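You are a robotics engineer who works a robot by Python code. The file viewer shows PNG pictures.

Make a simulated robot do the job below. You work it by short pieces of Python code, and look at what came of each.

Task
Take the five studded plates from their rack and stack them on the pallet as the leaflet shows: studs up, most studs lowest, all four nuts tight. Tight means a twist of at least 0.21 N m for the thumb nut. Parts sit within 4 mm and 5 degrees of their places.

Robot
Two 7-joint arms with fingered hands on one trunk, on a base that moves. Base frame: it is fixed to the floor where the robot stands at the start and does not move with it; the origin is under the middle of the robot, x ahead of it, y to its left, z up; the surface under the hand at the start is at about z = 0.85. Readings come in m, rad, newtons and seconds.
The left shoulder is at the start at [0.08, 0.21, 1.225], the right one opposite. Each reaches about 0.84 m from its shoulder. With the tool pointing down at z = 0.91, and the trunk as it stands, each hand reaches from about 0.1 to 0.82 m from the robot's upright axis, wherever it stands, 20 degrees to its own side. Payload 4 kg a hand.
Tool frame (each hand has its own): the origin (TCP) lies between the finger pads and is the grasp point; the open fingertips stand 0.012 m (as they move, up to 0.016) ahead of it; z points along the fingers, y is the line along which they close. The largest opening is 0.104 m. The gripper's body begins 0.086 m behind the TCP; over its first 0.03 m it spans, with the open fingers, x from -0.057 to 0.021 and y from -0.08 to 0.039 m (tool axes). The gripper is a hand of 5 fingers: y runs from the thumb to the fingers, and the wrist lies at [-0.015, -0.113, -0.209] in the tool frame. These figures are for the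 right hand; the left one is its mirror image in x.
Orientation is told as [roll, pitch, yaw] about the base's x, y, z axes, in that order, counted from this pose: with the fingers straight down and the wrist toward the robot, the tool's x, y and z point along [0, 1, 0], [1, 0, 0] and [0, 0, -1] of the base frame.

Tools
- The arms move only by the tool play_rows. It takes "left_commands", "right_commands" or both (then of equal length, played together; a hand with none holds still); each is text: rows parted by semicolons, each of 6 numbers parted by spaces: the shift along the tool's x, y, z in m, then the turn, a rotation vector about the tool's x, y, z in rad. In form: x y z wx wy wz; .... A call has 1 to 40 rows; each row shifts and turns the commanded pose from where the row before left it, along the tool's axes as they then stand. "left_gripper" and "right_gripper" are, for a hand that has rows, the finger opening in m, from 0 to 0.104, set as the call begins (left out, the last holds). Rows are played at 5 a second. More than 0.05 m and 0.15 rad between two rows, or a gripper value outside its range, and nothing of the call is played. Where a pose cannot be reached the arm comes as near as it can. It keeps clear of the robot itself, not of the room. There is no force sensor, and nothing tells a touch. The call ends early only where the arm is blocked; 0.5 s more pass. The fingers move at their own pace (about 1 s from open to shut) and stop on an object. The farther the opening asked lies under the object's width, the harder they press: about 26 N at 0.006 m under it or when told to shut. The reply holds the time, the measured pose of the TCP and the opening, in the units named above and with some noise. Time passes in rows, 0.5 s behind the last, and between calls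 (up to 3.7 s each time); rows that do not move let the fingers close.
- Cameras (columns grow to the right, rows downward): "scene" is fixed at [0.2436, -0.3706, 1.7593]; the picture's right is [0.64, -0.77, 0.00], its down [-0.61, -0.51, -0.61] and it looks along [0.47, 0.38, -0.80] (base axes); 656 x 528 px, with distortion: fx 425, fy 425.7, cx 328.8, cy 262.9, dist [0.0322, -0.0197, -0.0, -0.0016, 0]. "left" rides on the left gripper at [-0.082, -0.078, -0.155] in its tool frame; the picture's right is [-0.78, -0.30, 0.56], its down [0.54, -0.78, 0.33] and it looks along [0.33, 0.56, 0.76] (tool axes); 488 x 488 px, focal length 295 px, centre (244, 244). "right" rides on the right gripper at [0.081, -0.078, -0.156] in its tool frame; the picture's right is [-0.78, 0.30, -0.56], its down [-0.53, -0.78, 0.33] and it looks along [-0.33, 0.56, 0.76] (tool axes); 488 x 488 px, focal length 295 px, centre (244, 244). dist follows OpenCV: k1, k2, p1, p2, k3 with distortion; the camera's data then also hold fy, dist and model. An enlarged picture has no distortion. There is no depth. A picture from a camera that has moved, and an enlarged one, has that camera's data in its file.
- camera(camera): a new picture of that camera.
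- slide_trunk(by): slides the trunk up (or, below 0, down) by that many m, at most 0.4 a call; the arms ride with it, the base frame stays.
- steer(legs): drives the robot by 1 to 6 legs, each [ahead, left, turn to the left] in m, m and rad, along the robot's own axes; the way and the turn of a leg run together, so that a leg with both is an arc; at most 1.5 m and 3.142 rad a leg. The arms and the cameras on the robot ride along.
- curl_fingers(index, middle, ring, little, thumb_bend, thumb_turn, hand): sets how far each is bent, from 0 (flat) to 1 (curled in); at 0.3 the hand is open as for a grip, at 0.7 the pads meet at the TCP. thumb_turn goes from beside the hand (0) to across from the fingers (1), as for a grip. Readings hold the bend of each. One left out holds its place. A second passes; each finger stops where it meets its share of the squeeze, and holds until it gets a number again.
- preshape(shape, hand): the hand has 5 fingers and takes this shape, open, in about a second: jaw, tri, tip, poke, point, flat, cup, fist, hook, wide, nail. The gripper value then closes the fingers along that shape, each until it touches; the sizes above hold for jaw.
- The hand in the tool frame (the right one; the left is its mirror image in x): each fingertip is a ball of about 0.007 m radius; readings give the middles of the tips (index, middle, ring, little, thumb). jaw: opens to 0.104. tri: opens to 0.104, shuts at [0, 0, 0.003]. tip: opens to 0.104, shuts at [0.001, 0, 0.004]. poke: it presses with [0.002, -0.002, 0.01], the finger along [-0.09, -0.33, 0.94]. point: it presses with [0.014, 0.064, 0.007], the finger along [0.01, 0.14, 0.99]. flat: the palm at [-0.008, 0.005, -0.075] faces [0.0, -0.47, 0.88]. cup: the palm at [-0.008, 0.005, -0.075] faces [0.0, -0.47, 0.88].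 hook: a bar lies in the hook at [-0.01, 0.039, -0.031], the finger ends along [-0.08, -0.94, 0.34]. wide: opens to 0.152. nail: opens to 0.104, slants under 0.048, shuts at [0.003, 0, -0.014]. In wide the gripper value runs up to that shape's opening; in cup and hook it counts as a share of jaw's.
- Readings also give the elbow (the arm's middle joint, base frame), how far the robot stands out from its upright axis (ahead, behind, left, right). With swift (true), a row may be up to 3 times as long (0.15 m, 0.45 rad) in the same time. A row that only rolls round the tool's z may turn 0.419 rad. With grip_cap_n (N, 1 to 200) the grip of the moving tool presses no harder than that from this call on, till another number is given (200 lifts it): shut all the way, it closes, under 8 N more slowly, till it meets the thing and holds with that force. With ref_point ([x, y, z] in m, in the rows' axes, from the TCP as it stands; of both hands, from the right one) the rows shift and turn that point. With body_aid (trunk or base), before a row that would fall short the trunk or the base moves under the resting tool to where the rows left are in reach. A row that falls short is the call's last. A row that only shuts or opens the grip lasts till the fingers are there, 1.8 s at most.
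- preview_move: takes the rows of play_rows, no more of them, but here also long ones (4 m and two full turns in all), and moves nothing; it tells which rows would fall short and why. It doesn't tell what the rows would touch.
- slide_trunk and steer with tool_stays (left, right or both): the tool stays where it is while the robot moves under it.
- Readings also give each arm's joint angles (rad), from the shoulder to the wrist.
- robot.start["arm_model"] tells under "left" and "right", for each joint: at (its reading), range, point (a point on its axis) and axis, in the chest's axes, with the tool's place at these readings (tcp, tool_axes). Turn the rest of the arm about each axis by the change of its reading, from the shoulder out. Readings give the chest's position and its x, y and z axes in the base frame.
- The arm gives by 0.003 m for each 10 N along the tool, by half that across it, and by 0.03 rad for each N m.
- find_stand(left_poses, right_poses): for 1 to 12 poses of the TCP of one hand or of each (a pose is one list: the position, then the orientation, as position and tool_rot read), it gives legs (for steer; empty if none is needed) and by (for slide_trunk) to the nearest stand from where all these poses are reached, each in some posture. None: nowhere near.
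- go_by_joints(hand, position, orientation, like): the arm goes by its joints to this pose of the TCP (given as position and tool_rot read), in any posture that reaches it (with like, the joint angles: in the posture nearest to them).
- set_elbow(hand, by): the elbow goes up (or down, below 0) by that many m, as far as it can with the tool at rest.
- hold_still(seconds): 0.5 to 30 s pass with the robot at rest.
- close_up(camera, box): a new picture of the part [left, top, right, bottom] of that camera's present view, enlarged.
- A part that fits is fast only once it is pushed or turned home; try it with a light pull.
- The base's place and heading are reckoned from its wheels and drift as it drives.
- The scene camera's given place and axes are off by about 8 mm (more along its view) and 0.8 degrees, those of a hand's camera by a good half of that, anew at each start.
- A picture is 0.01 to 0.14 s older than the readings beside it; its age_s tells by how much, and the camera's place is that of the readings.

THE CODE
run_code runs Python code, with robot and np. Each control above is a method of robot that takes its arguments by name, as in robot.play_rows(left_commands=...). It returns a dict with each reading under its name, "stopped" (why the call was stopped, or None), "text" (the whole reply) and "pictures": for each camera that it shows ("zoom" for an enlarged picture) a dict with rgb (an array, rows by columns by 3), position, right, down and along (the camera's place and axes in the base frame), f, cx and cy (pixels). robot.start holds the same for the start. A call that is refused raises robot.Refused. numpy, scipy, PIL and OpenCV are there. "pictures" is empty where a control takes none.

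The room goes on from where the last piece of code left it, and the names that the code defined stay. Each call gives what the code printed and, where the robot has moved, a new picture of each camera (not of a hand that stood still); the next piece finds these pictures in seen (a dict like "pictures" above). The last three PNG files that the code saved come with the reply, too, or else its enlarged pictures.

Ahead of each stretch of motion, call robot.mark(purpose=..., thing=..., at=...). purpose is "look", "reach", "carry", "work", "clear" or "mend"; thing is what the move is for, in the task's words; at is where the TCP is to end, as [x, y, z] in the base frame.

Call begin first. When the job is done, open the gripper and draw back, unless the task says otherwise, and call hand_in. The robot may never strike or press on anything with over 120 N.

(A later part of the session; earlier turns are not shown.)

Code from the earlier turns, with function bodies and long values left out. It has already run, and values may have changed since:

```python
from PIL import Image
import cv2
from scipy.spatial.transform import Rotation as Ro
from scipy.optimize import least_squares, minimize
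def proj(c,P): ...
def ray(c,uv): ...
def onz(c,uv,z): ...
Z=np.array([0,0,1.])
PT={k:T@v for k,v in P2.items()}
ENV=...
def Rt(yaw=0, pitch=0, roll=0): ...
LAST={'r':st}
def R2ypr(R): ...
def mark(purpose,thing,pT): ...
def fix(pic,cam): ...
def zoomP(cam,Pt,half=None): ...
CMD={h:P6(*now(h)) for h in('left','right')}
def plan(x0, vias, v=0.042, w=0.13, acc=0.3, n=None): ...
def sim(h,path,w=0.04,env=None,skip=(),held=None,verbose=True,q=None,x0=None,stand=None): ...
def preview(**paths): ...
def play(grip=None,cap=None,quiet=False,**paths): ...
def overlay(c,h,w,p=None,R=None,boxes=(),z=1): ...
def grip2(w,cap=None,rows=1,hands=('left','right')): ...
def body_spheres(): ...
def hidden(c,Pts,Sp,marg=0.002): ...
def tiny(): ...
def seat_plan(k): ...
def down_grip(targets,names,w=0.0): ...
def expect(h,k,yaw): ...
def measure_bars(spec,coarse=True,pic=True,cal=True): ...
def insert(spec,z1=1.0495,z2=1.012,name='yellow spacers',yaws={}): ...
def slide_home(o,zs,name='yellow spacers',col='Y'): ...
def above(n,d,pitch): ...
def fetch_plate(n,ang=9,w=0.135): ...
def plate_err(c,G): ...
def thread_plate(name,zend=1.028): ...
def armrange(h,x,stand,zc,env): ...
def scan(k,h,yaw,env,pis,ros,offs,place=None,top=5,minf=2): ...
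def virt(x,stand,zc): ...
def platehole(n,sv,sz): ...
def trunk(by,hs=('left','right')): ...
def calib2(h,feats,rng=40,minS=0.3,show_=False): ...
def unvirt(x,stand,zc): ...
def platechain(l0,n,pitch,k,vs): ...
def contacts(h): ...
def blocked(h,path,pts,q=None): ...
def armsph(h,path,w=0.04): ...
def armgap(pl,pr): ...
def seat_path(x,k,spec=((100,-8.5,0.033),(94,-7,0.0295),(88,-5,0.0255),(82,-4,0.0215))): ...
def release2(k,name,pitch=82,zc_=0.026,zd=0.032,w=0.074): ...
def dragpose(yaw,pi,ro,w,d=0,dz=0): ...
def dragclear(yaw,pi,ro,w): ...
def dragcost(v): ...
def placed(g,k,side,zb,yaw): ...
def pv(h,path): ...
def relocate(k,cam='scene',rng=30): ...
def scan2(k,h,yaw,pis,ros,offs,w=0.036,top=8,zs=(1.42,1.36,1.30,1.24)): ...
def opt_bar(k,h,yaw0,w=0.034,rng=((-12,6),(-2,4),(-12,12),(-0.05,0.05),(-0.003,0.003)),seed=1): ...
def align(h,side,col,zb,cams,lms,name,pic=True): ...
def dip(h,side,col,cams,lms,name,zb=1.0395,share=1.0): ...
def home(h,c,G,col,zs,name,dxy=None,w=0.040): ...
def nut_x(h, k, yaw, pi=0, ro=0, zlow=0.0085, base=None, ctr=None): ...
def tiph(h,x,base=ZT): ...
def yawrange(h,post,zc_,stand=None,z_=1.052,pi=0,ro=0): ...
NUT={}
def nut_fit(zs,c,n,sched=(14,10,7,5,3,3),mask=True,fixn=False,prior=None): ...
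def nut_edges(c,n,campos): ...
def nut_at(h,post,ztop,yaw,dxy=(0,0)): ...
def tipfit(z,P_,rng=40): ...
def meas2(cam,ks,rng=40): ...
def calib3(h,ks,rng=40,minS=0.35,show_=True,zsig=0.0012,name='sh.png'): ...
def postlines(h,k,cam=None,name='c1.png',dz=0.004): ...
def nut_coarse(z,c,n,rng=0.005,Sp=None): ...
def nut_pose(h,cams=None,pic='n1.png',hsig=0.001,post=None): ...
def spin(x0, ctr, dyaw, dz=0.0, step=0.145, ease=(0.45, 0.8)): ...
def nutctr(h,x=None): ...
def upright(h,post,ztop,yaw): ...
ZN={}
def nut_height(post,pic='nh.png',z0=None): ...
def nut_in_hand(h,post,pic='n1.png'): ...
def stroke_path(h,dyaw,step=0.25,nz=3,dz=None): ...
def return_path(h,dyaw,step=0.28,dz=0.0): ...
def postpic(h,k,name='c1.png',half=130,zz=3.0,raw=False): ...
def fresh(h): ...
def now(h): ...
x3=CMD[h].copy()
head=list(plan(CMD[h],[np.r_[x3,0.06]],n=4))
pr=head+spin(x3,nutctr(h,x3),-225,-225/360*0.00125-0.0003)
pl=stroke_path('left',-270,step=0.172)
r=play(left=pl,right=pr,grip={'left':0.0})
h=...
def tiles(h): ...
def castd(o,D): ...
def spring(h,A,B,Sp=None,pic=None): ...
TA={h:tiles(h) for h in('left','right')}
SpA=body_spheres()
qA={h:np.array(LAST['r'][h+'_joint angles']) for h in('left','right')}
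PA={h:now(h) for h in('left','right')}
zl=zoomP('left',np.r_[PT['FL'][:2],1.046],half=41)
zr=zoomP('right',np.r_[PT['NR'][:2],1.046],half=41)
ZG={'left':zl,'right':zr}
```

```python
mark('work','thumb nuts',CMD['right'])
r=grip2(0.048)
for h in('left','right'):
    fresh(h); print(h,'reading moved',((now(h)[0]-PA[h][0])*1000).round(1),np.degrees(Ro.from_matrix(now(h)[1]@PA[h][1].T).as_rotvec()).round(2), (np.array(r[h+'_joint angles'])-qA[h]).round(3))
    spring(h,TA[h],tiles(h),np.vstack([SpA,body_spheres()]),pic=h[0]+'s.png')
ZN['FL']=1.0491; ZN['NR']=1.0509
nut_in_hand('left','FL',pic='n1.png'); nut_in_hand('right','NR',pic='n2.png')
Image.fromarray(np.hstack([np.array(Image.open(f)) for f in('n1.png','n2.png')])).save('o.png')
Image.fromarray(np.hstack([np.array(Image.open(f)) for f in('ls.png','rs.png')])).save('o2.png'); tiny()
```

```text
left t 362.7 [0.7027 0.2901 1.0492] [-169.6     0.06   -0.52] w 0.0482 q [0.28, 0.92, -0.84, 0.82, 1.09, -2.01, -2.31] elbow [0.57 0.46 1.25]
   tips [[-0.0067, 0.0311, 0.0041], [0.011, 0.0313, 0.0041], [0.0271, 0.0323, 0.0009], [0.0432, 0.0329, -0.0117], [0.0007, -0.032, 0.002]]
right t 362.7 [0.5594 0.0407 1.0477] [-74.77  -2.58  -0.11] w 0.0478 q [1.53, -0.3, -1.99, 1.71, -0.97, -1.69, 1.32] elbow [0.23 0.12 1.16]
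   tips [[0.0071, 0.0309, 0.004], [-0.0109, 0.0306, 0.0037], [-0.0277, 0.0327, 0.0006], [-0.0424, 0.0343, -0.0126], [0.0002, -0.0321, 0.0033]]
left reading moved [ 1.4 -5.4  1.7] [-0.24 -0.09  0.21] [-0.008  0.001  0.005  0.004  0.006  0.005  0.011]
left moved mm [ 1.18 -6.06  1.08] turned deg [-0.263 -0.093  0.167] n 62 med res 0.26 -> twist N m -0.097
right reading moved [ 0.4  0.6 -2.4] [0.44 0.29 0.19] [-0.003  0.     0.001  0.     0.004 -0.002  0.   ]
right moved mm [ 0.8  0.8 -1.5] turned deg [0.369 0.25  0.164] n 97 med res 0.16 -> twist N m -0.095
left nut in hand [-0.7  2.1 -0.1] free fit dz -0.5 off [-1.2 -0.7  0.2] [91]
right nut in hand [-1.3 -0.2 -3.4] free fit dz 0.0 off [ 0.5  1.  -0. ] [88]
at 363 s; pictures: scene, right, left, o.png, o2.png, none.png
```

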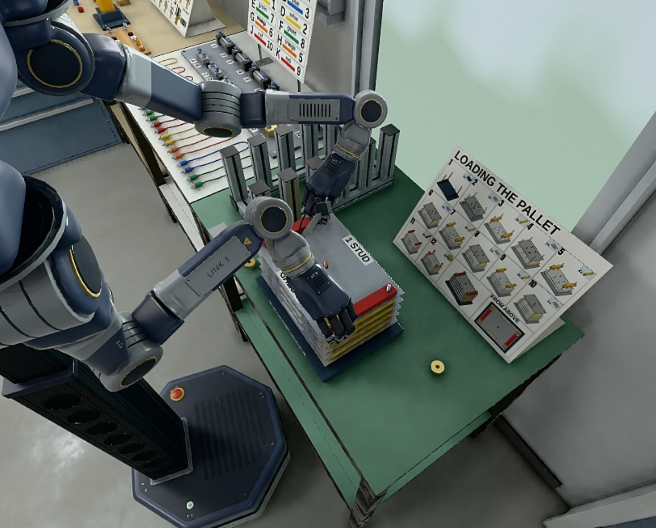

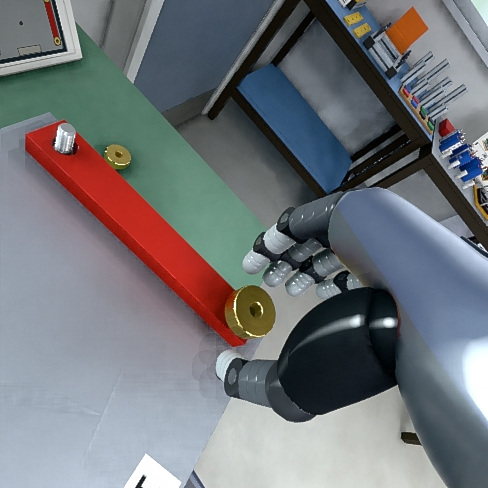

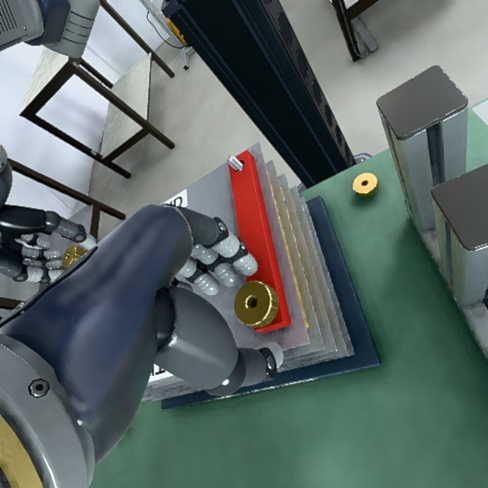

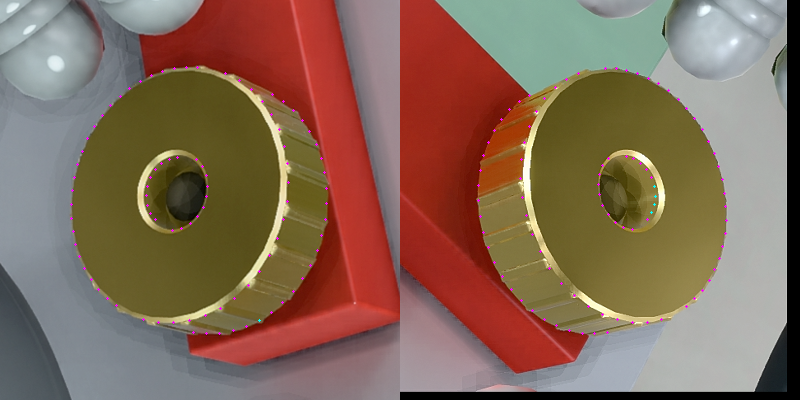

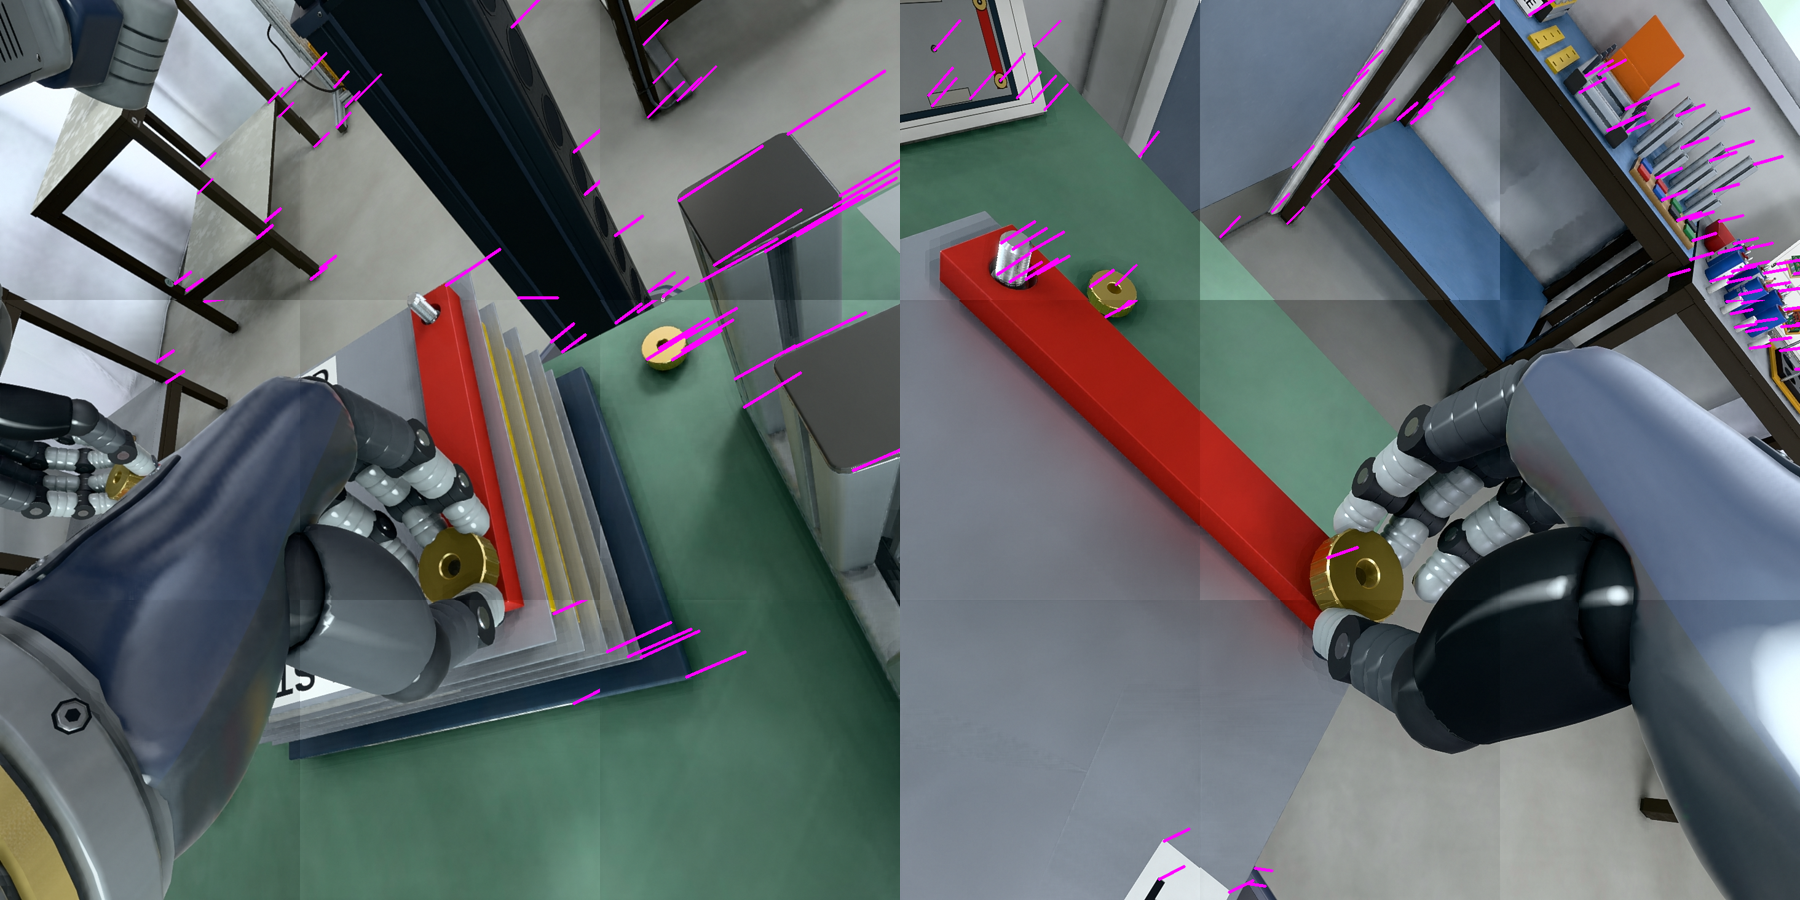

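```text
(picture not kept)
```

```python
def nut_depth(h,post,name=None,zz=5):
    p,R=now(h); c=p+R@NUT[h][0]; z=zoomP(h,c-[0,0,0.003])
    c1,n1,im,cnt=nut_fit([z],c,Z,sched=(5,3,3),fixn=True,prior=(c.copy(),0.0005))
    # rectify to the nut's top plane, 40 px per mm, x away from the camera
    e=c1-z['position']; ex=np.r_[e[:2],0]/np.linalg.norm(e[:2]); ey=np.cross(Z,ex); tanv=np.linalg.norm(e[:2])/-e[2]
    g=np.arange(-240,241)/40000.; G=c1+g[None,:,None]*ex+g[:,None,None]*ey; uv=proj(z,G.reshape(-1,3)).reshape(481,481,2).astype(np.float32)
    im=cv2.remap(z['rgb'],uv[...,0],uv[...,1],cv2.INTER_CUBIC); gr=cv2.GaussianBlur(im.astype(np.float32).mean(2),(0,0),2)
    best=[]; a=np.radians(np.linspace(-65,65,27))
    from scipy.ndimage import map_coordinates as mc
    for d in np.arange(1.5,7,0.025):
        for oy in np.arange(-0.4,0.41,0.1):
            k=-e[2]/(-e[2]+d/1000); cx=-d*tanv*k; f=lambda r:mc(gr,[240+40*(oy+r*k*np.sin(a)),240+40*(cx+r*k*np.cos(a))],order=1)
            best.append((np.mean(f(RT+0.12)-f(RT-0.12)),d,oy,cx,k))
    s,d,oy,cx,k=max(best); im=(255*(im/255.)**0.6).astype(np.uint8)
    for t in np.radians(np.arange(0,360,10)):
        cv2.circle(im,(int(240+40*(cx+RT*k*np.cos(t))),int(240+40*(oy+RT*k*np.sin(t)))),1,(0,255,255),-1); cv2.circle(im,(int(240+200*np.cos(t)),int(240+200*np.sin(t))),1,(255,0,255),-1)
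    print(h,post,'tip depth mm',round(d,3),'side',round(oy,2),'score',round(s,1),'-> top z',round(1.0462+d/1000,5))
    if name: Image.fromarray(im).save(name)
    return d,im
RT=2.9
a=nut_depth('left','FL'); b=nut_depth('right','NR'); Image.fromarray(np.hstack([a[1],b[1]])).save('o.png')
```

```text
left FL tip depth mm 2.875 side 0.1 score 17.8 -> top z 1.04908
right NR tip depth mm 1.975 side 0.1 score 10.0 -> top z 1.04818
at 363 s; pictures: o.png
```

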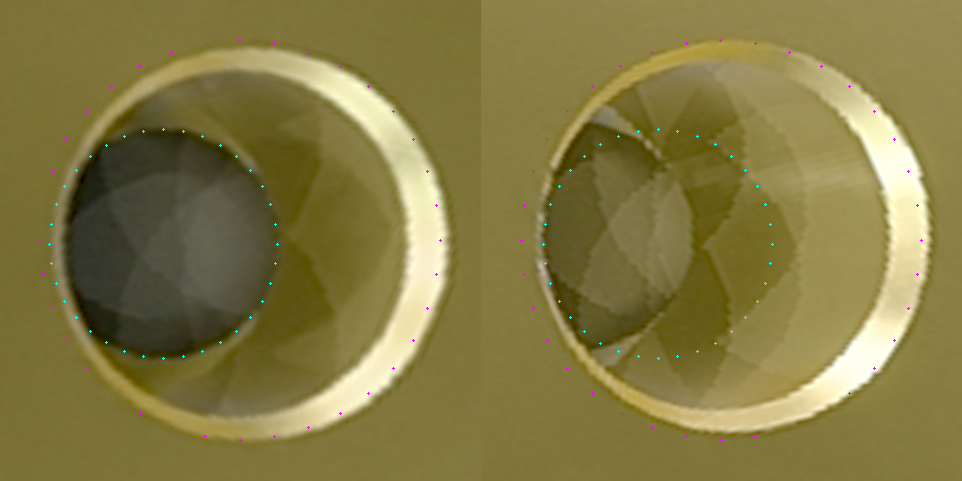

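```python
CT={'left':np.array([0.0015,0.0,-0.0025]),'right':np.array([-0.0012,0.0,-0.0025])}
def regrip_path(h,dyaw,step=0.28,dxyz=(0,0,0)):
    x=CMD[h].copy(); c=x[:3]+Rt(*x[3:])@NUT[h][0]; head=[]
    y0=x[3]
    if abs(x[4])+abs(x[5])>0.01: y0+=5*np.sign(dyaw); head=[np.r_[c-Rt(y0)@CT[h],y0,0,0]]
    xs=np.r_[c-Rt(y0)@CT[h],y0,0,0]; sp=spin(xs,c[:2],x[3]+dyaw-y0,step=step,ease=(0.45,0.8))
    return head+[s+np.r_[np.array(dxyz)*(i+1)/len(sp),0,0,0] for i,s in enumerate(sp)]
pr=regrip_path('right',225); pl=regrip_path('left',150,step=0.2,dxyz=(0,0,0.001))
print(len(pl),len(pr),armgap(pl,pr)); sim('left',pl,w=0.048,skip=('postFL',)); sim('right',pr,w=0.048,skip=('postNR',))
if preview(left=pl,right=pr):
    mark('work','thumb nuts',pr[-1]); r=play(left=pl,right=pr)
    for h in('left','right'): fresh(h)
    nut_height('FL',pic=None); nut_height('NR',pic=None)
    nut_in_hand('left','FL',pic=None); nut_in_hand('right','NR',pic=None)
    a=nut_depth('left','FL'); b=nut_depth('right','NR'); Image.fromarray(np.hstack([a[1],b[1]])).save('o.png')
```

```text
15 17 [0.115, 0.122, 0.141, 0.165, 0.19, 0.2, 0.196, 0.197, 0.193, 0.192, 0.197, 0.201, 0.179, 0.155, 0.143, 0.142, 0.143]
left 15 rows; ikerr 0.0002 margins [1.26, 1.22, 1.74, 0.74, 1.77, 0.01, 0.72] 
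  q [0.48, 0.07, -0.61, 1.82, 0.01, -1.24, 0.06] elbow [0.34 0.45 1.15] 
   [(0.0034, 'barL', 'index', 1), (0.0169, 'pl4', 'middle', 1), (0.0192, 'sp3L', 'middle', 1), (0.0469, 'pl3', 'middle', 1)]
right 17 rows; ikerr 0.0002 margins [0.34, 0.87, 0.49, 0.55, 0.98, 0.33, 0.83] 
  q [0.47, 1.21, -1.78, 1.18, 1.86, -1.6, -2.17] elbow [ 0.43 -0.17  1.35] 
   [(0.0032, 'barR', 'middle', 7), (0.0172, 'pl4', 'thumb', 1), (0.0192, 'sp3R', 'middle', 7), (0.0472, 'pl3', 'thumb', 1)]
preview: every row is in reach
["left joints allow a turn about the tool's z of: [3.491, -1.396]", "right joints allow a turn about the tool's z of: [4.712, -1.222]"]
left t 367.1 [0.6997 0.2892 1.0488] [-19.83   0.29   0.69] w 0.0482 q [0.51, 0.08, -0.66, 1.82, -0.01, -1.25, 0.08] elbow [0.34 0.46 1.15]
   err mm [ 3.2 -1.7  0.1] deg [0.74 0.04 0.18]
right t 367.1 [0.559  0.0402 1.0479] [150.17   0.17   0.11] w 0.0478 q [0.47, 1.24, -1.81, 1.19, 1.88, -1.58, -2.17] elbow [ 0.43 -0.16  1.35]
   err mm [ 1.5  1.3 -0.2] deg [-0.19 -0.09  0.17]
FL nut top z 1.04902 side px 0.2 score 0.61 [92]
NR nut top z 1.05058 side px 0.9 score 0.45 [22]
left nut in hand [ 0.3 -0.9 -1.2] free fit dz 0.4 off [ 1.2  0.9 -0.2] [92]
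right nut in hand [-0.3 -1.2 -2.1] free fit dz 0.2 off [-1.   0.3 -0.1] [90]
left FL tip depth mm 6.175 side -0.0 score 2.2 -> top z 1.05238
right NR tip depth mm 1.975 side 0.3 score 7.0 -> top z 1.04818
at 367 s; pictures: scene, right, left, o.png
```

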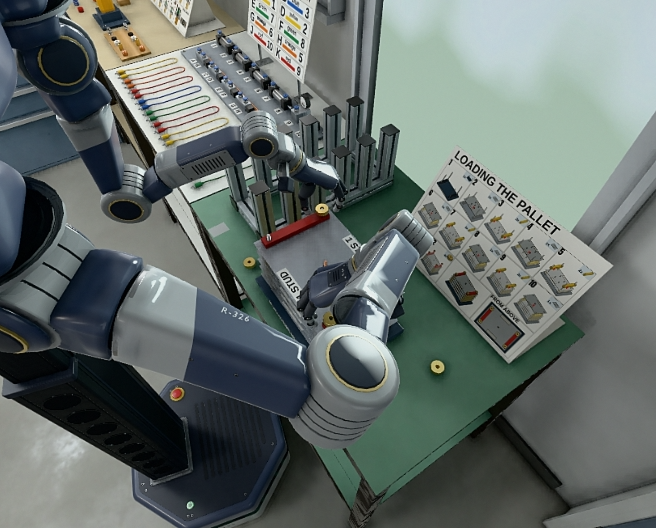

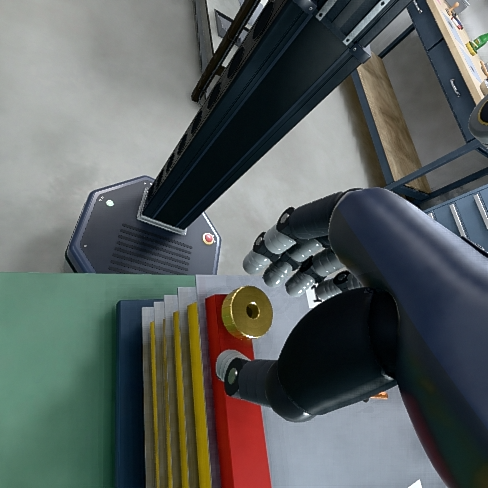

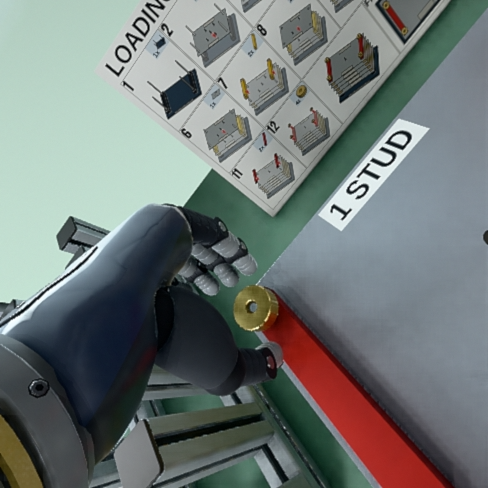

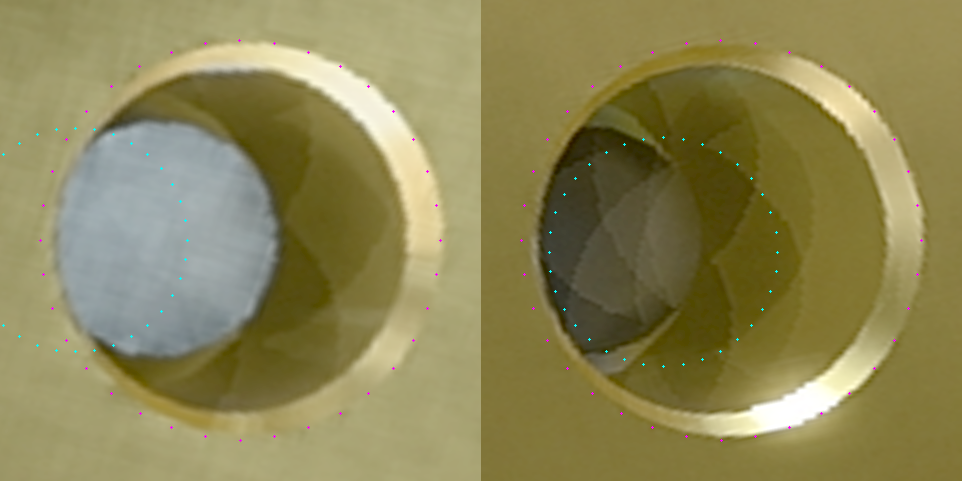

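```python
def stroke2(h,dyaw,step=0.2,nz=3,dz=None,fade=1.0):
    # centre the fingers on the nut while they close, then turn; the arm's own drift over the stroke is taken out again on the way
    x=CMD[h].copy(); R=Rt(*x[3:]); e=R@(NUT[h][0]-CT[h]); dz=dyaw/360*0.00125 if dz is None else dz
    sp=spin(x,(x[:3]+R@CT[h])[:2],dyaw,dz,step=step); out=[x+np.r_[e,0,0,0] for _ in range(nz)]
    for s in sp:
        f=(s[3]-x[3])/dyaw; out.append(s+np.r_[e*(1-f*np.array([fade,fade,0.3])),0,0,0])
    return out
pl=stroke2('left',-150,step=0.13,dz=-0.0001); pr=stroke2('right',-225,step=0.195)
print(len(pl),len(pr),armgap(pl,pr),pl[0]-CMD['left'],pr[0]-CMD['right']); sim('left',pl,w=0.025,skip=('postFL',)); sim('right',pr,w=0.025,skip=('postNR',))
if preview(left=pl,right=pr):
    mark('work','thumb nuts',pr[-1]); r=play(left=pl,right=pr,grip={'left':0.0,'right':0.0})
    for h in('left','right'): fresh(h); print(h,r[h+'_fingertips'],((now(h)[0]-CMD[h][:3])*1000).round(1), R2ypr(now(h)[1]).round(2))
    TA={h:tiles(h) for h in('left','right')}; SpA=body_spheres(); qA={h:np.array(LAST['r'][h+'_joint angles']) for h in('left','right')}; PA={h:now(h) for h in('left','right')}
    zl=zoomP('left',np.r_[PT['FL'][:2],1.046],half=41); zr=zoomP('right',np.r_[PT['NR'][:2],1.046],half=41)
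    Image.fromarray(np.hstack([zl['rgb'],zr['rgb']])).resize((1464,732),Image.BICUBIC).save('o.png')
```

```text
25 25 [0.142, 0.142, 0.142, 0.147, 0.157, 0.172, 0.19, 0.194, 0.193, 0.189, 0.189, 0.186, 0.188, 0.188, 0.19, 0.191, 0.194, 0.2, 0.196, 0.177, 0.158, 0.137, 0.121, 0.114, 0.113] [-0.0013 -0.0008 -0.0013  0.      0.      0.    ] [ 0.0006 -0.0014 -0.0004  0.      0.      0.    ]
left 25 rows; ikerr 0.0002 margins [1.23, 1.22, 1.68, 0.74, 1.74, 0.01, 0.69] 
  q [0.31, 0.91, -0.88, 0.84, 1.12, -2.0, -2.31] elbow [0.56 0.47 1.25] 
   [(0.0025, 'barL', 'middle', 9), (0.0165, 'pl4', 'middle', 1), (0.0186, 'sp3L', 'middle', 9), (0.0465, 'pl3', 'middle', 1)]
right 25 rows; ikerr 0.0002 margins [0.38, 0.78, 0.51, 0.55, 0.95, 0.37, 0.82] 
  q [1.49, -0.37, -1.86, 1.72, -1.0, -1.63, 1.25] elbow [0.23 0.14 1.17] 
   [(0.0024, 'barR', 'middle', 17), (0.0163, 'pl4', 'middle', 20), (0.0184, 'sp3R', 'middle', 17), (0.0463, 'pl3', 'middle', 20)]
preview: every row is in reach
["left joints allow a turn about the tool's z of: [0.873, -4.014]", "right joints allow a turn about the tool's z of: [0.873, -2.094]"]
left t 372.7 [0.6997 0.2915 1.0476] [-169.95   -0.29   -0.46] w 0.0164 q [0.3, 0.92, -0.88, 0.82, 1.12, -2.0, -2.31] elbow [0.57 0.47 1.25]
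   err mm [ 2.9 -2.3 -0.1] deg [0.4  0.36 0.05]
right t 372.7 [0.5626 0.041  1.0478] [-75.23  -0.17   0.63] w 0.0177 q [1.47, -0.38, -1.84, 1.73, -1.01, -1.63, 1.25] elbow [0.23 0.14 1.16]
   err mm [3.4 0.7 0.7] deg [-0.   -0.65 -0.23]
left [[-0.0056, 0.0168, 0.0035], [0.0109, 0.0163, 0.0049], [0.0275, 0.0103, 0.0003], [0.0436, 0.0106, -0.0123], [-0.0007, -0.0188, 0.0031]] [ 3.6 -1.7 -1.2] [-169.89   -0.28   -0.51]
right [[0.0056, 0.0175, 0.004], [-0.0122, 0.0154, 0.0042], [-0.0277, 0.0125, 0.0], [-0.0417, 0.014, -0.0116], [0.0004, -0.0186, 0.0025]] [1.7 0.7 1.6] [-75.15  -0.16   0.57]
at 373 s; pictures: scene, right, left, o.png
```

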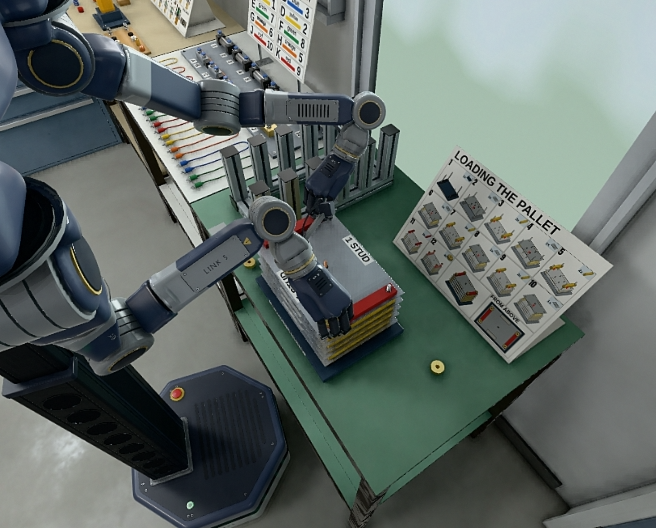

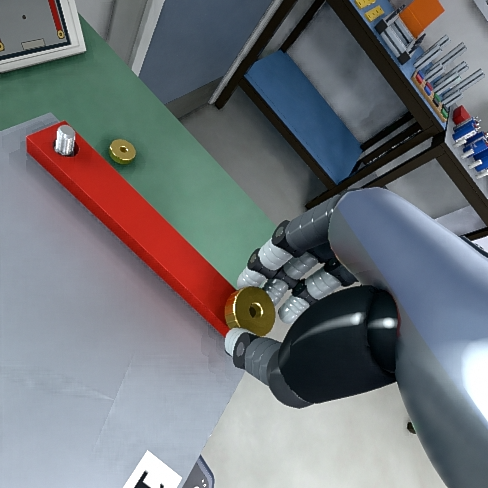

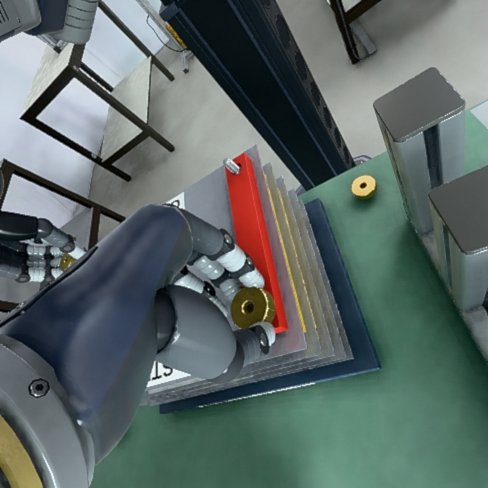

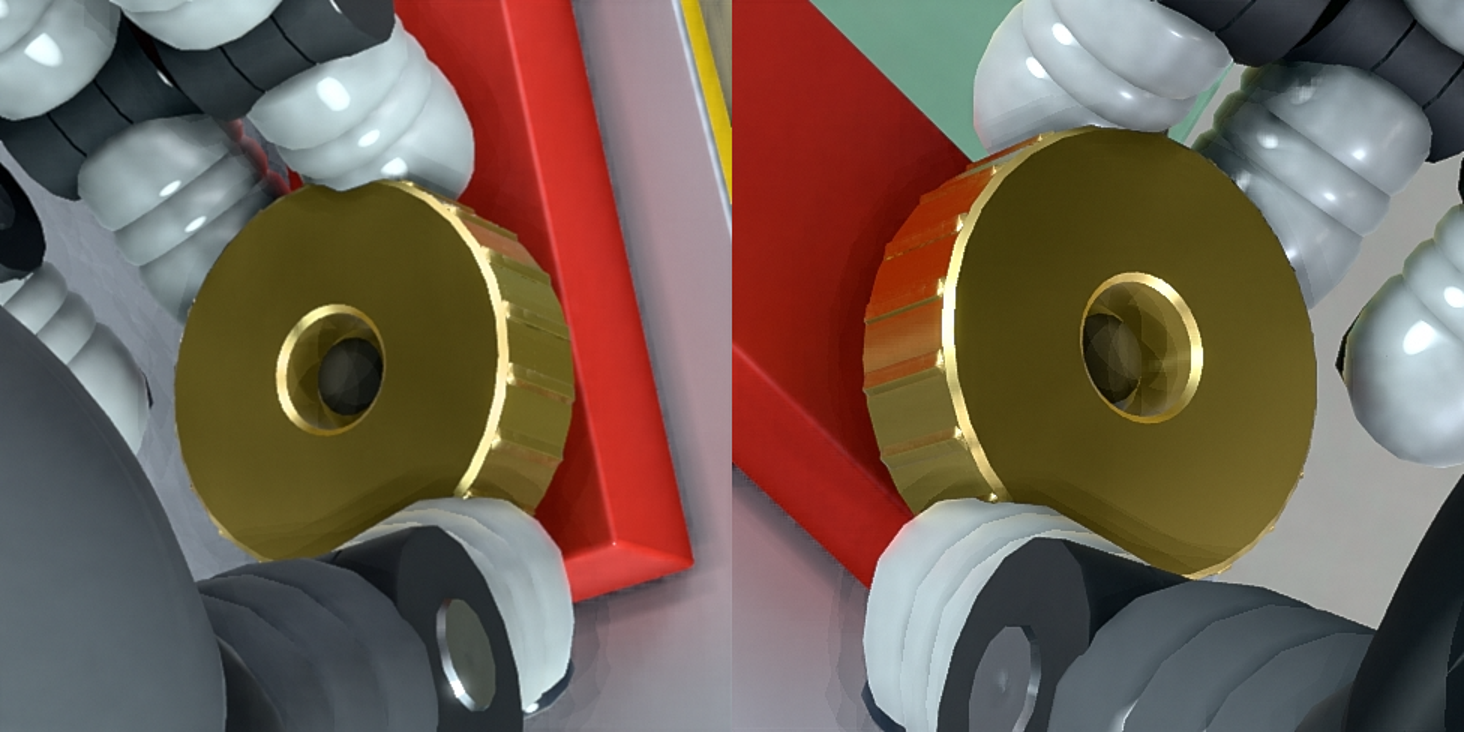

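```python
from scipy.ndimage import map_coordinates as mc
def nut_depth(h,post,dexp,win=0.9,z=None):
    p,R=now(h); c=p+R@NUT[h][0]; z=zoomP(h,c-[0,0,0.003]) if z is None else z
    r_=nut_coarse(z,c,Z,0.006); c=np.ravel(onz(z,r_[0],c[2]))
    c1,n1,im,cnt=nut_fit([z],c,Z,sched=(5,3,3),fixn=True,prior=(c.copy(),0.0005))
    e=c1-z['position']; ex=np.r_[e[:2],0]/np.linalg.norm(e[:2]); ey=np.cross(Z,ex); tanv=np.linalg.norm(e[:2])/-e[2]
    g=np.arange(-240,241)/40000.; G=c1+g[None,:,None]*ex+g[:,None,None]*ey; uv=proj(z,G.reshape(-1,3)).reshape(481,481,2).astype(np.float32)
    im=cv2.remap(z['rgb'],uv[...,0],uv[...,1],cv2.INTER_CUBIC); gr=cv2.GaussianBlur(im.astype(np.float32),(0,0),2)
    def sc(cx,cy,r,a,dl=0.1):
        f=lambda r:np.array([mc(gr[...,i],[240+40*(cy+r*np.sin(a)),240+40*(cx+r*np.cos(a))],order=1) for i in range(3)])
        return np.minimum(np.linalg.norm(f(r+dl)-f(r-dl),axis=0),60).mean()
    a=np.radians(np.linspace(-130,130,53)); G_=np.arange(-0.5,0.51,0.025)
    s0,rx,ry,rr=max((sc(x,y,r,a),x,y,r) for x in G_[::2] for y in G_[::2] for r in(4.8,4.9,5.0))
    s0,rx,ry,rr=max((sc(x,y,r,a),x,y,r) for x in rx+G_[17:24]/2 for y in ry+G_[18:23] for r in rr+G_[17:24]/2)
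    a=np.radians(np.linspace(-60,60,25)); best=[]
    for d in np.arange(dexp-win,dexp+win,0.02):
        k=-e[2]/(-e[2]+d/1000)
        for oy in(-0.1,0,0.1): best.append((sc(rx-d*tanv*k,ry+oy,RT*k,a),d,oy,k))
    s,d,oy,k=max(best); im=(255*(im/255.)**0.6).astype(np.uint8)
    for t in np.radians(np.arange(0,360,10)):
        cv2.circle(im,(int(240+40*(rx-d*tanv*k+RT*k*np.cos(t))),int(240+40*(ry+oy+RT*k*np.sin(t)))),1,(0,255,255),-1); cv2.circle(im,(int(240+40*(rx+rr*np.cos(t))),int(240+40*(ry+rr*np.sin(t)))),1,(255,0,255),-1)
    print(h,post,'tip depth mm',round(d,2),'ring',np.round([rx,ry,rr],2),'score',round(s,1),'in hand',(R.T@(c1-p)*1000).round(1))
    return d,im
a=nut_depth('left','FL',2.6); b=nut_depth('right','NR',4.0); a0=nut_depth('left','FL',2.8,z=ZG['left']); Image.fromarray(np.hstack([a0[1],a[1],b[1]])).save('o.png')
```

```text
left FL tip depth mm 2.7 ring [0.24 0.23 4.93] score 29.8 in hand [ 2.4 -0.1 -1.1]
right NR tip depth mm 4.08 ring [0.23 0.1  4.9 ] score 32.1 in hand [-2.1 -0.4 -2.1]
left FL tip depth mm 3.28 ring [0.19 0.2  4.91] score 26.1 in hand [ 0.9 -0.4 -1.1]
at 373 s; pictures: o.png
```

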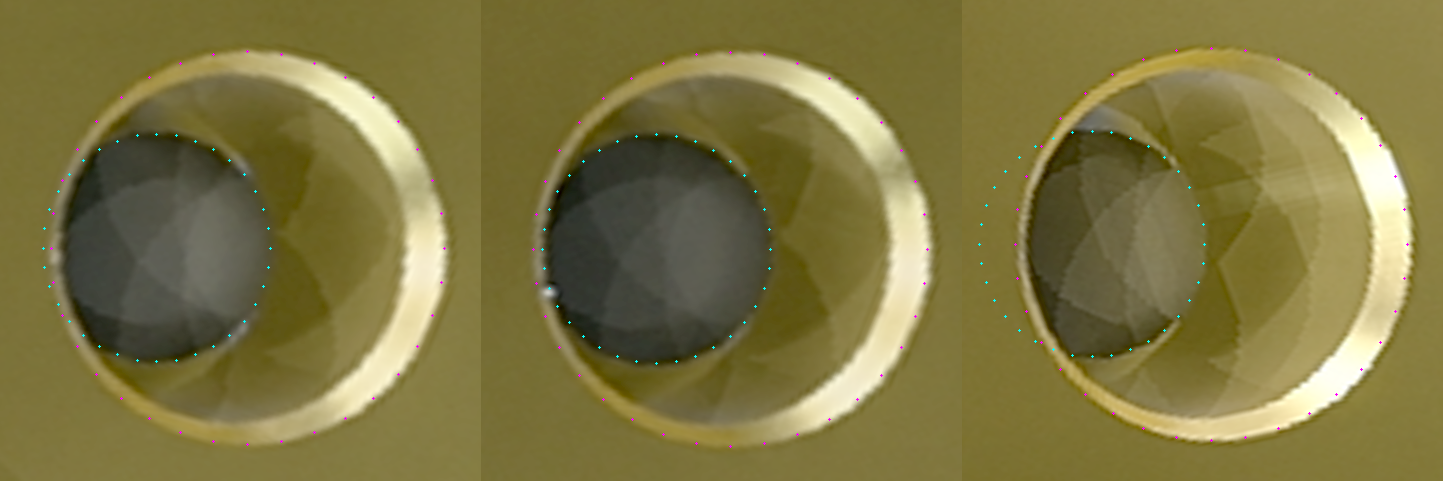

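```python
NUT['left']=(CT['left']+[0,0,0.0008],NUT['left'][1]); NUT['right']=(CT['right'].copy(),np.array([0,0,-1.]))
pl=[CMD['left'].copy()]+regrip_path('left',225); pr=[CMD['right'].copy()]+regrip_path('right',225)
print(len(pl),len(pr),armgap(pl,pr),pl[1]-pl[0])
if preview(left=pl,right=pr):
    mark('work','thumb nuts',pr[-1]); r=play(left=pl,right=pr,grip={'left':0.048,'right':0.048})
    for h in('left','right'): fresh(h)
    ZN['FL']=1.0485; ZN['NR']=1.0502
    nut_height('FL',pic=None); nut_height('NR',pic=None)
    nut_in_hand('left','FL',pic=None); nut_in_hand('right','NR',pic=None)
    a=nut_depth('left','FL',2.6); b=nut_depth('right','NR',4.0); Image.fromarray(np.hstack([a[1],b[1]])).save('o.png')
```

```text
17 17 [0.113, 0.117, 0.132, 0.158, 0.183, 0.204, 0.203, 0.202, 0.203, 0.2, 0.171, 0.148, 0.122, 0.113, 0.123, 0.122, 0.108] [-0.0002 -0.     -0.0008  6.9828  0.      0.    ]
preview: every row is in reach
["left joints allow a turn about the tool's z of: [4.887, -0.175]", "right joints allow a turn about the tool's z of: [1.571, -1.222]"]
left t 377.7 [0.7033 0.2899 1.0483] [55.18 -0.52  0.34] w 0.0483 q [0.04, 0.43, -0.66, 1.47, -0.41, -1.94, 1.65] elbow [0.45 0.43 1.17]
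   err mm [ 5.  -1.6  1.4] deg [ 0.62 -0.01  0.18]
right t 377.7 [0.5589 0.0398 1.0485] [150.     0.34  -0.29] w 0.0479 q [0.46, 1.28, -1.87, 1.21, 1.94, -1.53, -2.18] elbow [ 0.43 -0.17  1.37]
   err mm [1.4 0.9 1.4] deg [ 0.08 -0.44  0.  ]
FL nut top z 1.04823 side px 0.1 score 0.53 [28]
NR nut top z 1.05 side px 0.4 score 0.48 [30]
left nut in hand [ 1.7 -2.9 -2.1] free fit dz 0.1 off [ 1.1  3.3 -0. ] [90]
right nut in hand [-0.5 -1.1 -1.6] free fit dz 0.2 off [ 0.5  2.  -0.1] [92]
left FL tip depth mm 2.62 ring [0.15 0.   4.88] score 20.4 in hand [ 1.7 -2.9 -2.2]
right NR tip depth mm 4.18 ring [ 0.21 -0.05  4.89] score 20.1 in hand [-0.5 -1.1 -1.7]
at 378 s; pictures: scene, right, left, o.png
```

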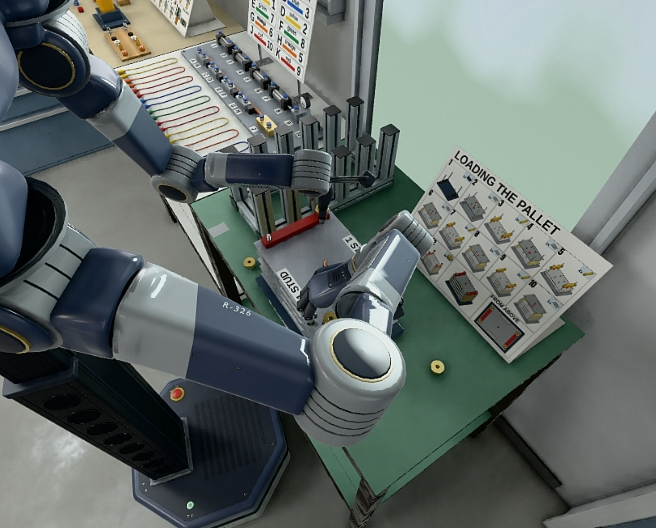

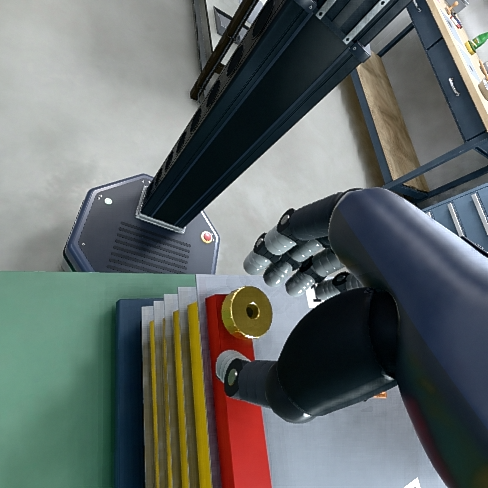

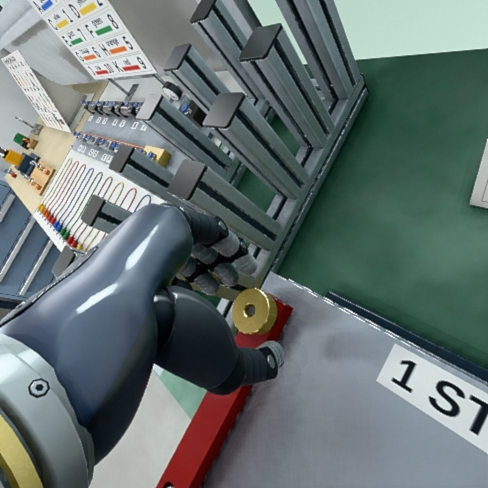

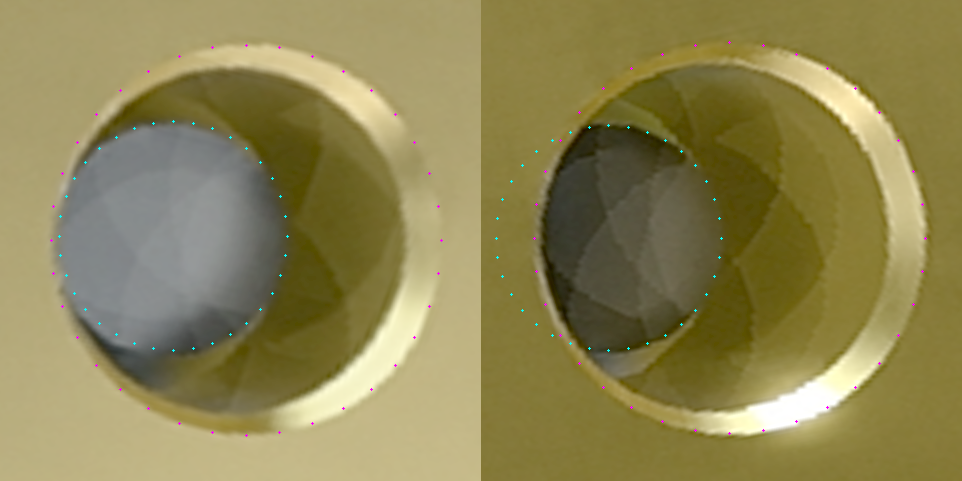

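```python
def after(posts,dexp):
    global TA,SpA,qA,PA
    r=LAST['r']; ims=[]; zs=[]
    for h in posts: fresh(h); print(h,r[h+'_fingertips'],((now(h)[0]-CMD[h][:3])*1000).round(1), R2ypr(now(h)[1]).round(2))
    TA={h:tiles(h) for h in posts}; SpA=body_spheres(); qA={h:np.array(r[h+'_joint angles']) for h in posts}; PA={h:now(h) for h in posts}
    for h in posts:
        p,R=now(h); zs.append(zoomP(h,p,half=41)['rgb'])
    Image.fromarray(np.hstack(zs)).resize((732*len(zs),732),Image.BICUBIC).save('o.png')
    for h in posts:
        try: ims.append(nut_depth(h,posts[h],dexp[h])[1])
        except Exception as e: print(h,'depth failed',e)
    if ims: Image.fromarray(np.hstack(ims)).save('o2.png')
pl=stroke2('left',-225,step=0.18,dz=-0.0005); pr=stroke2('right',-225,step=0.18)
print(len(pl),len(pr),min(armgap(pl,pr)),pl[0]-CMD['left'],pr[0]-CMD['right'])
if preview(left=pl,right=pr):
    mark('work','thumb nuts',pr[-1]); r=play(left=pl,right=pr,grip={'left':0.0,'right':0.0})
    after({'left':'FL','right':'NR'},{'left':2.2,'right':3.4})
```

```text
27 27 0.107 [-0.0018 -0.0022 -0.0004  0.      0.      0.    ] [ 0.0006 -0.0011 -0.0009  0.      0.      0.    ]
preview: every row is in reach
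["left joints allow a turn about the tool's z of: [0.873, -4.014]", "right joints allow a turn about the tool's z of: [0.0, -0.349]"]
left t 383.9 [0.7004 0.2927 1.0471] [-169.72   -0.17   -0.34] w 0.0181 q [0.31, 0.92, -0.9, 0.83, 1.14, -1.99, -2.3] elbow [0.57 0.47 1.26]
   err mm [ 3.6 -1.2  1. ] deg [0.31 0.23 0.28]
right t 383.9 [0.5631 0.0413 1.0469] [-74.88  -0.34   0.52] w 0.0162 q [0.35, 0.31, -1.18, 1.73, -0.38, -2.0, 1.71] elbow [ 0.29 -0.03  1.16]
   err mm [3.9 1.1 1.2] deg [-0.2  -0.59  0.12]
left [[-0.0074, 0.0185, 0.0052], [0.0123, 0.0178, 0.0057], [0.0266, 0.0129, -0.0005], [0.0434, 0.0138, -0.0121], [-0.0004, -0.0167, 0.0024]] [ 4.4  0.7 -2. ] [-169.57   -0.17   -0.34]
right [[0.0047, 0.0169, 0.0048], [-0.0102, 0.0179, 0.0033], [-0.0286, 0.0102, 0.0012], [-0.0414, 0.013, -0.0115], [-0.0005, -0.0174, 0.0033]] [4.3 2.  3.7] [-74.73  -0.21   0.64]
left FL tip depth mm 2.02 ring [0.04 0.05 4.93] score 33.9 in hand [ 2.6  1.1 -2.1]
right NR tip depth mm 3.42 ring [ 0.24 -0.12  4.89] score 24.5 in hand [-4.1  0.7 -1.5]
at 384 s; pictures: scene, right, left, o.png, o2.png
```

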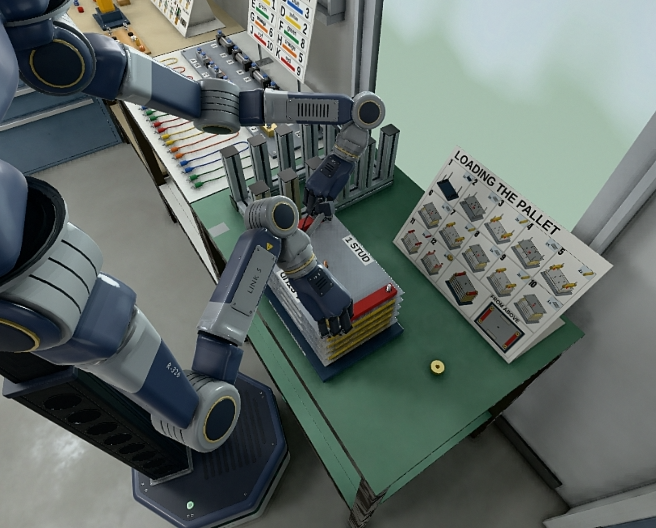

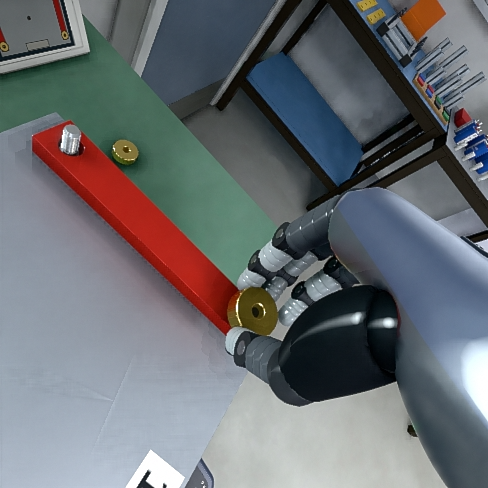

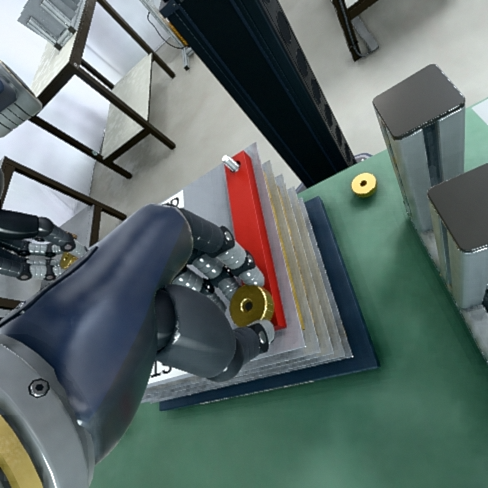

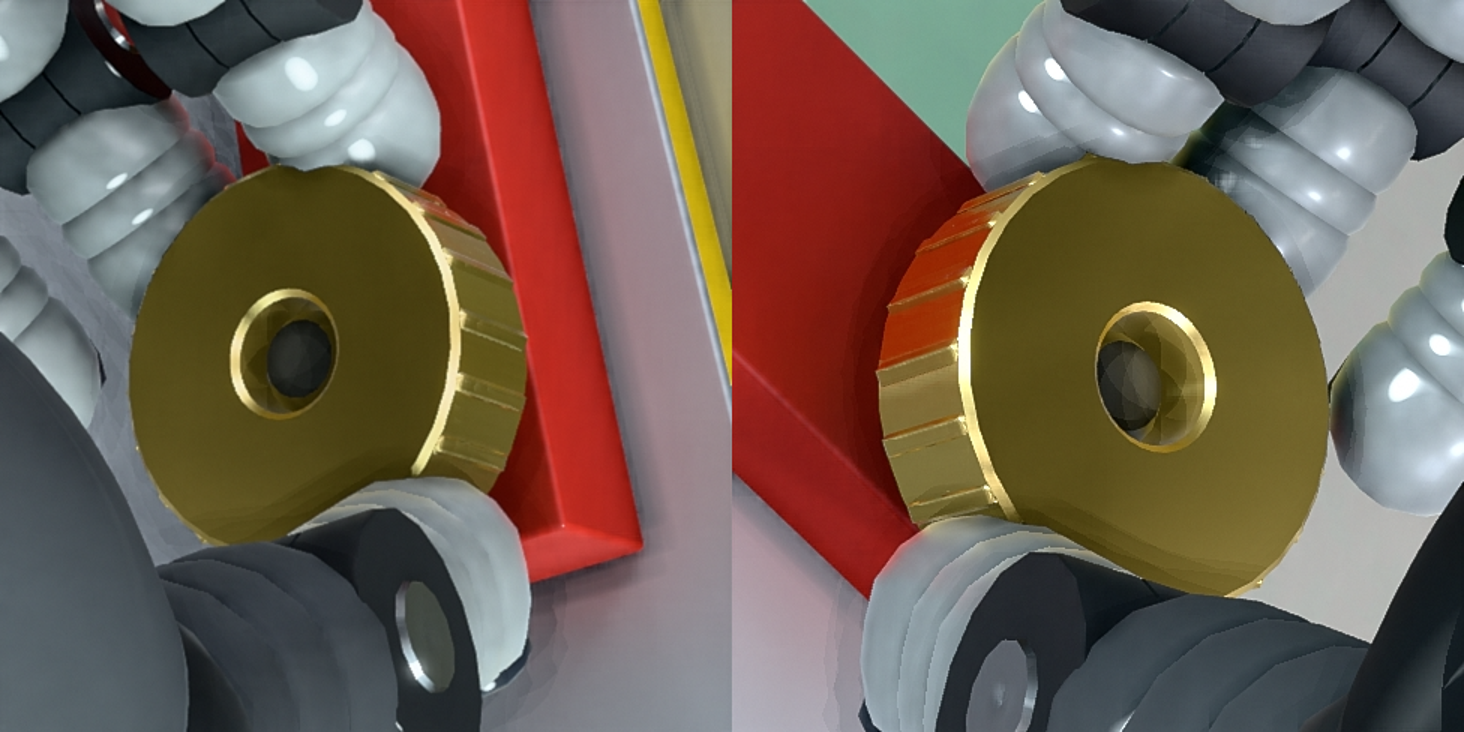

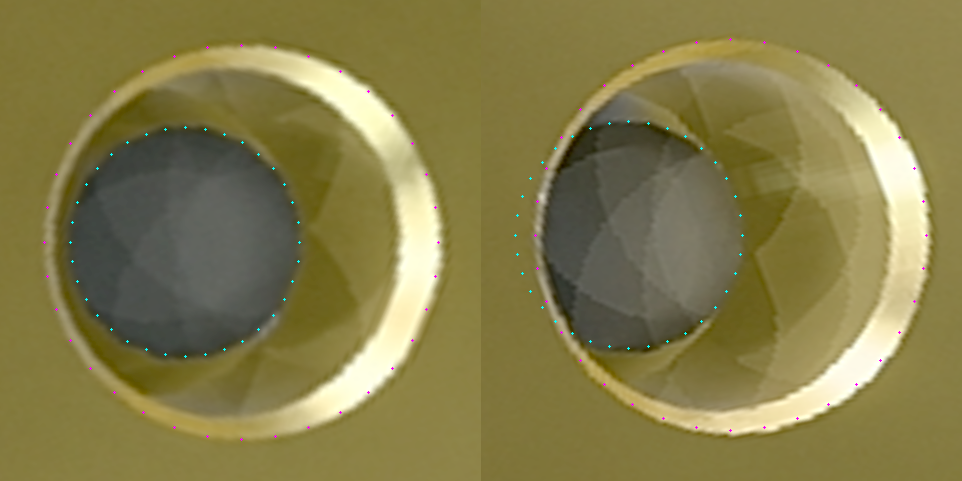

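```python
def release(posts,dexp,w=0.048):
    r=grip2(w,hands=tuple(posts)); ims=[]
    for h in posts:
        fresh(h); print(h,'reading moved',((now(h)[0]-PA[h][0])*1000).round(1),np.degrees(Ro.from_matrix(now(h)[1]@PA[h][1].T).as_rotvec()).round(2), (np.array(r[h+'_joint angles'])-qA[h]).round(3))
        spring(h,TA[h],tiles(h),np.vstack([SpA,body_spheres()]))
        ZN[posts[h]]=1.0460+dexp[h]/1000; nut_in_hand(h,posts[h],pic=None); ims.append(nut_depth(h,posts[h],dexp[h])[1])
    Image.fromarray(np.hstack(ims)).save('o2.png')
mark('work','thumb nuts',CMD['right'])
release({'left':'FL','right':'NR'},{'left':2.0,'right':3.4})
```

```text
left t 385.8 [0.7001 0.293  1.0476] [-169.49   -0.06   -0.4 ] w 0.046 q [0.31, 0.92, -0.9, 0.83, 1.14, -1.99, -2.3] elbow [0.57 0.47 1.26]
   tips [[-0.0058, 0.031, 0.0035], [0.0104, 0.0305, 0.0036], [0.0283, 0.031, 0.0003], [0.0426, 0.0342, -0.0136], [0.0002, -0.0314, 0.0026]]
right t 385.8 [0.5595 0.0412 1.0459] [-74.71  -0.11   0.34] w 0.0474 q [0.35, 0.3, -1.18, 1.73, -0.38, -2.0, 1.7] elbow [ 0.28 -0.03  1.16]
   tips [[0.0059, 0.0304, 0.0045], [-0.011, 0.0309, 0.0043], [-0.0283, 0.0302, 0.0011], [-0.0426, 0.0329, -0.0137], [-0.0006, -0.0315, 0.002]]
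left reading moved [ 1.  -0.7  1.2] [ 0.01 -0.09  0.15] [ 0.     0.002  0.    -0.004  0.     0.     0.   ]
left moved mm [-0.27  0.29  0.4 ] turned deg [0.084 0.016 0.022] n 91 med res 0.12 -> twist N m -0.013
left nut in hand [ 2.4  0.3 -2.5] free fit dz -0.3 off [-1.9  0.3  0.2] [89]
left FL tip depth mm 2.08 ring [0.19 0.05 4.9 ] score 26.4 in hand [ 2.5  0.5 -2.4]
right reading moved [-1.6 -1.4 -2.3] [ 0.1   0.19 -0.01] [ 0.007 -0.007 -0.002  0.003 -0.004  0.002 -0.007]
right moved mm [-2.27 -0.43 -0.52] turned deg [ 0.118  0.154 -0.064] n 87 med res 0.11 -> twist N m 0.037
right nut in hand [-1.4  0.6 -2.5] free fit dz 0.4 off [-0.3  1.5 -0.2] [89]
right NR tip depth mm 3.44 ring [ 0.13 -0.05  4.88] score 23.1 in hand [-1.5  0.6 -2.6]
at 386 s; pictures: scene, right, left, o2.png
```

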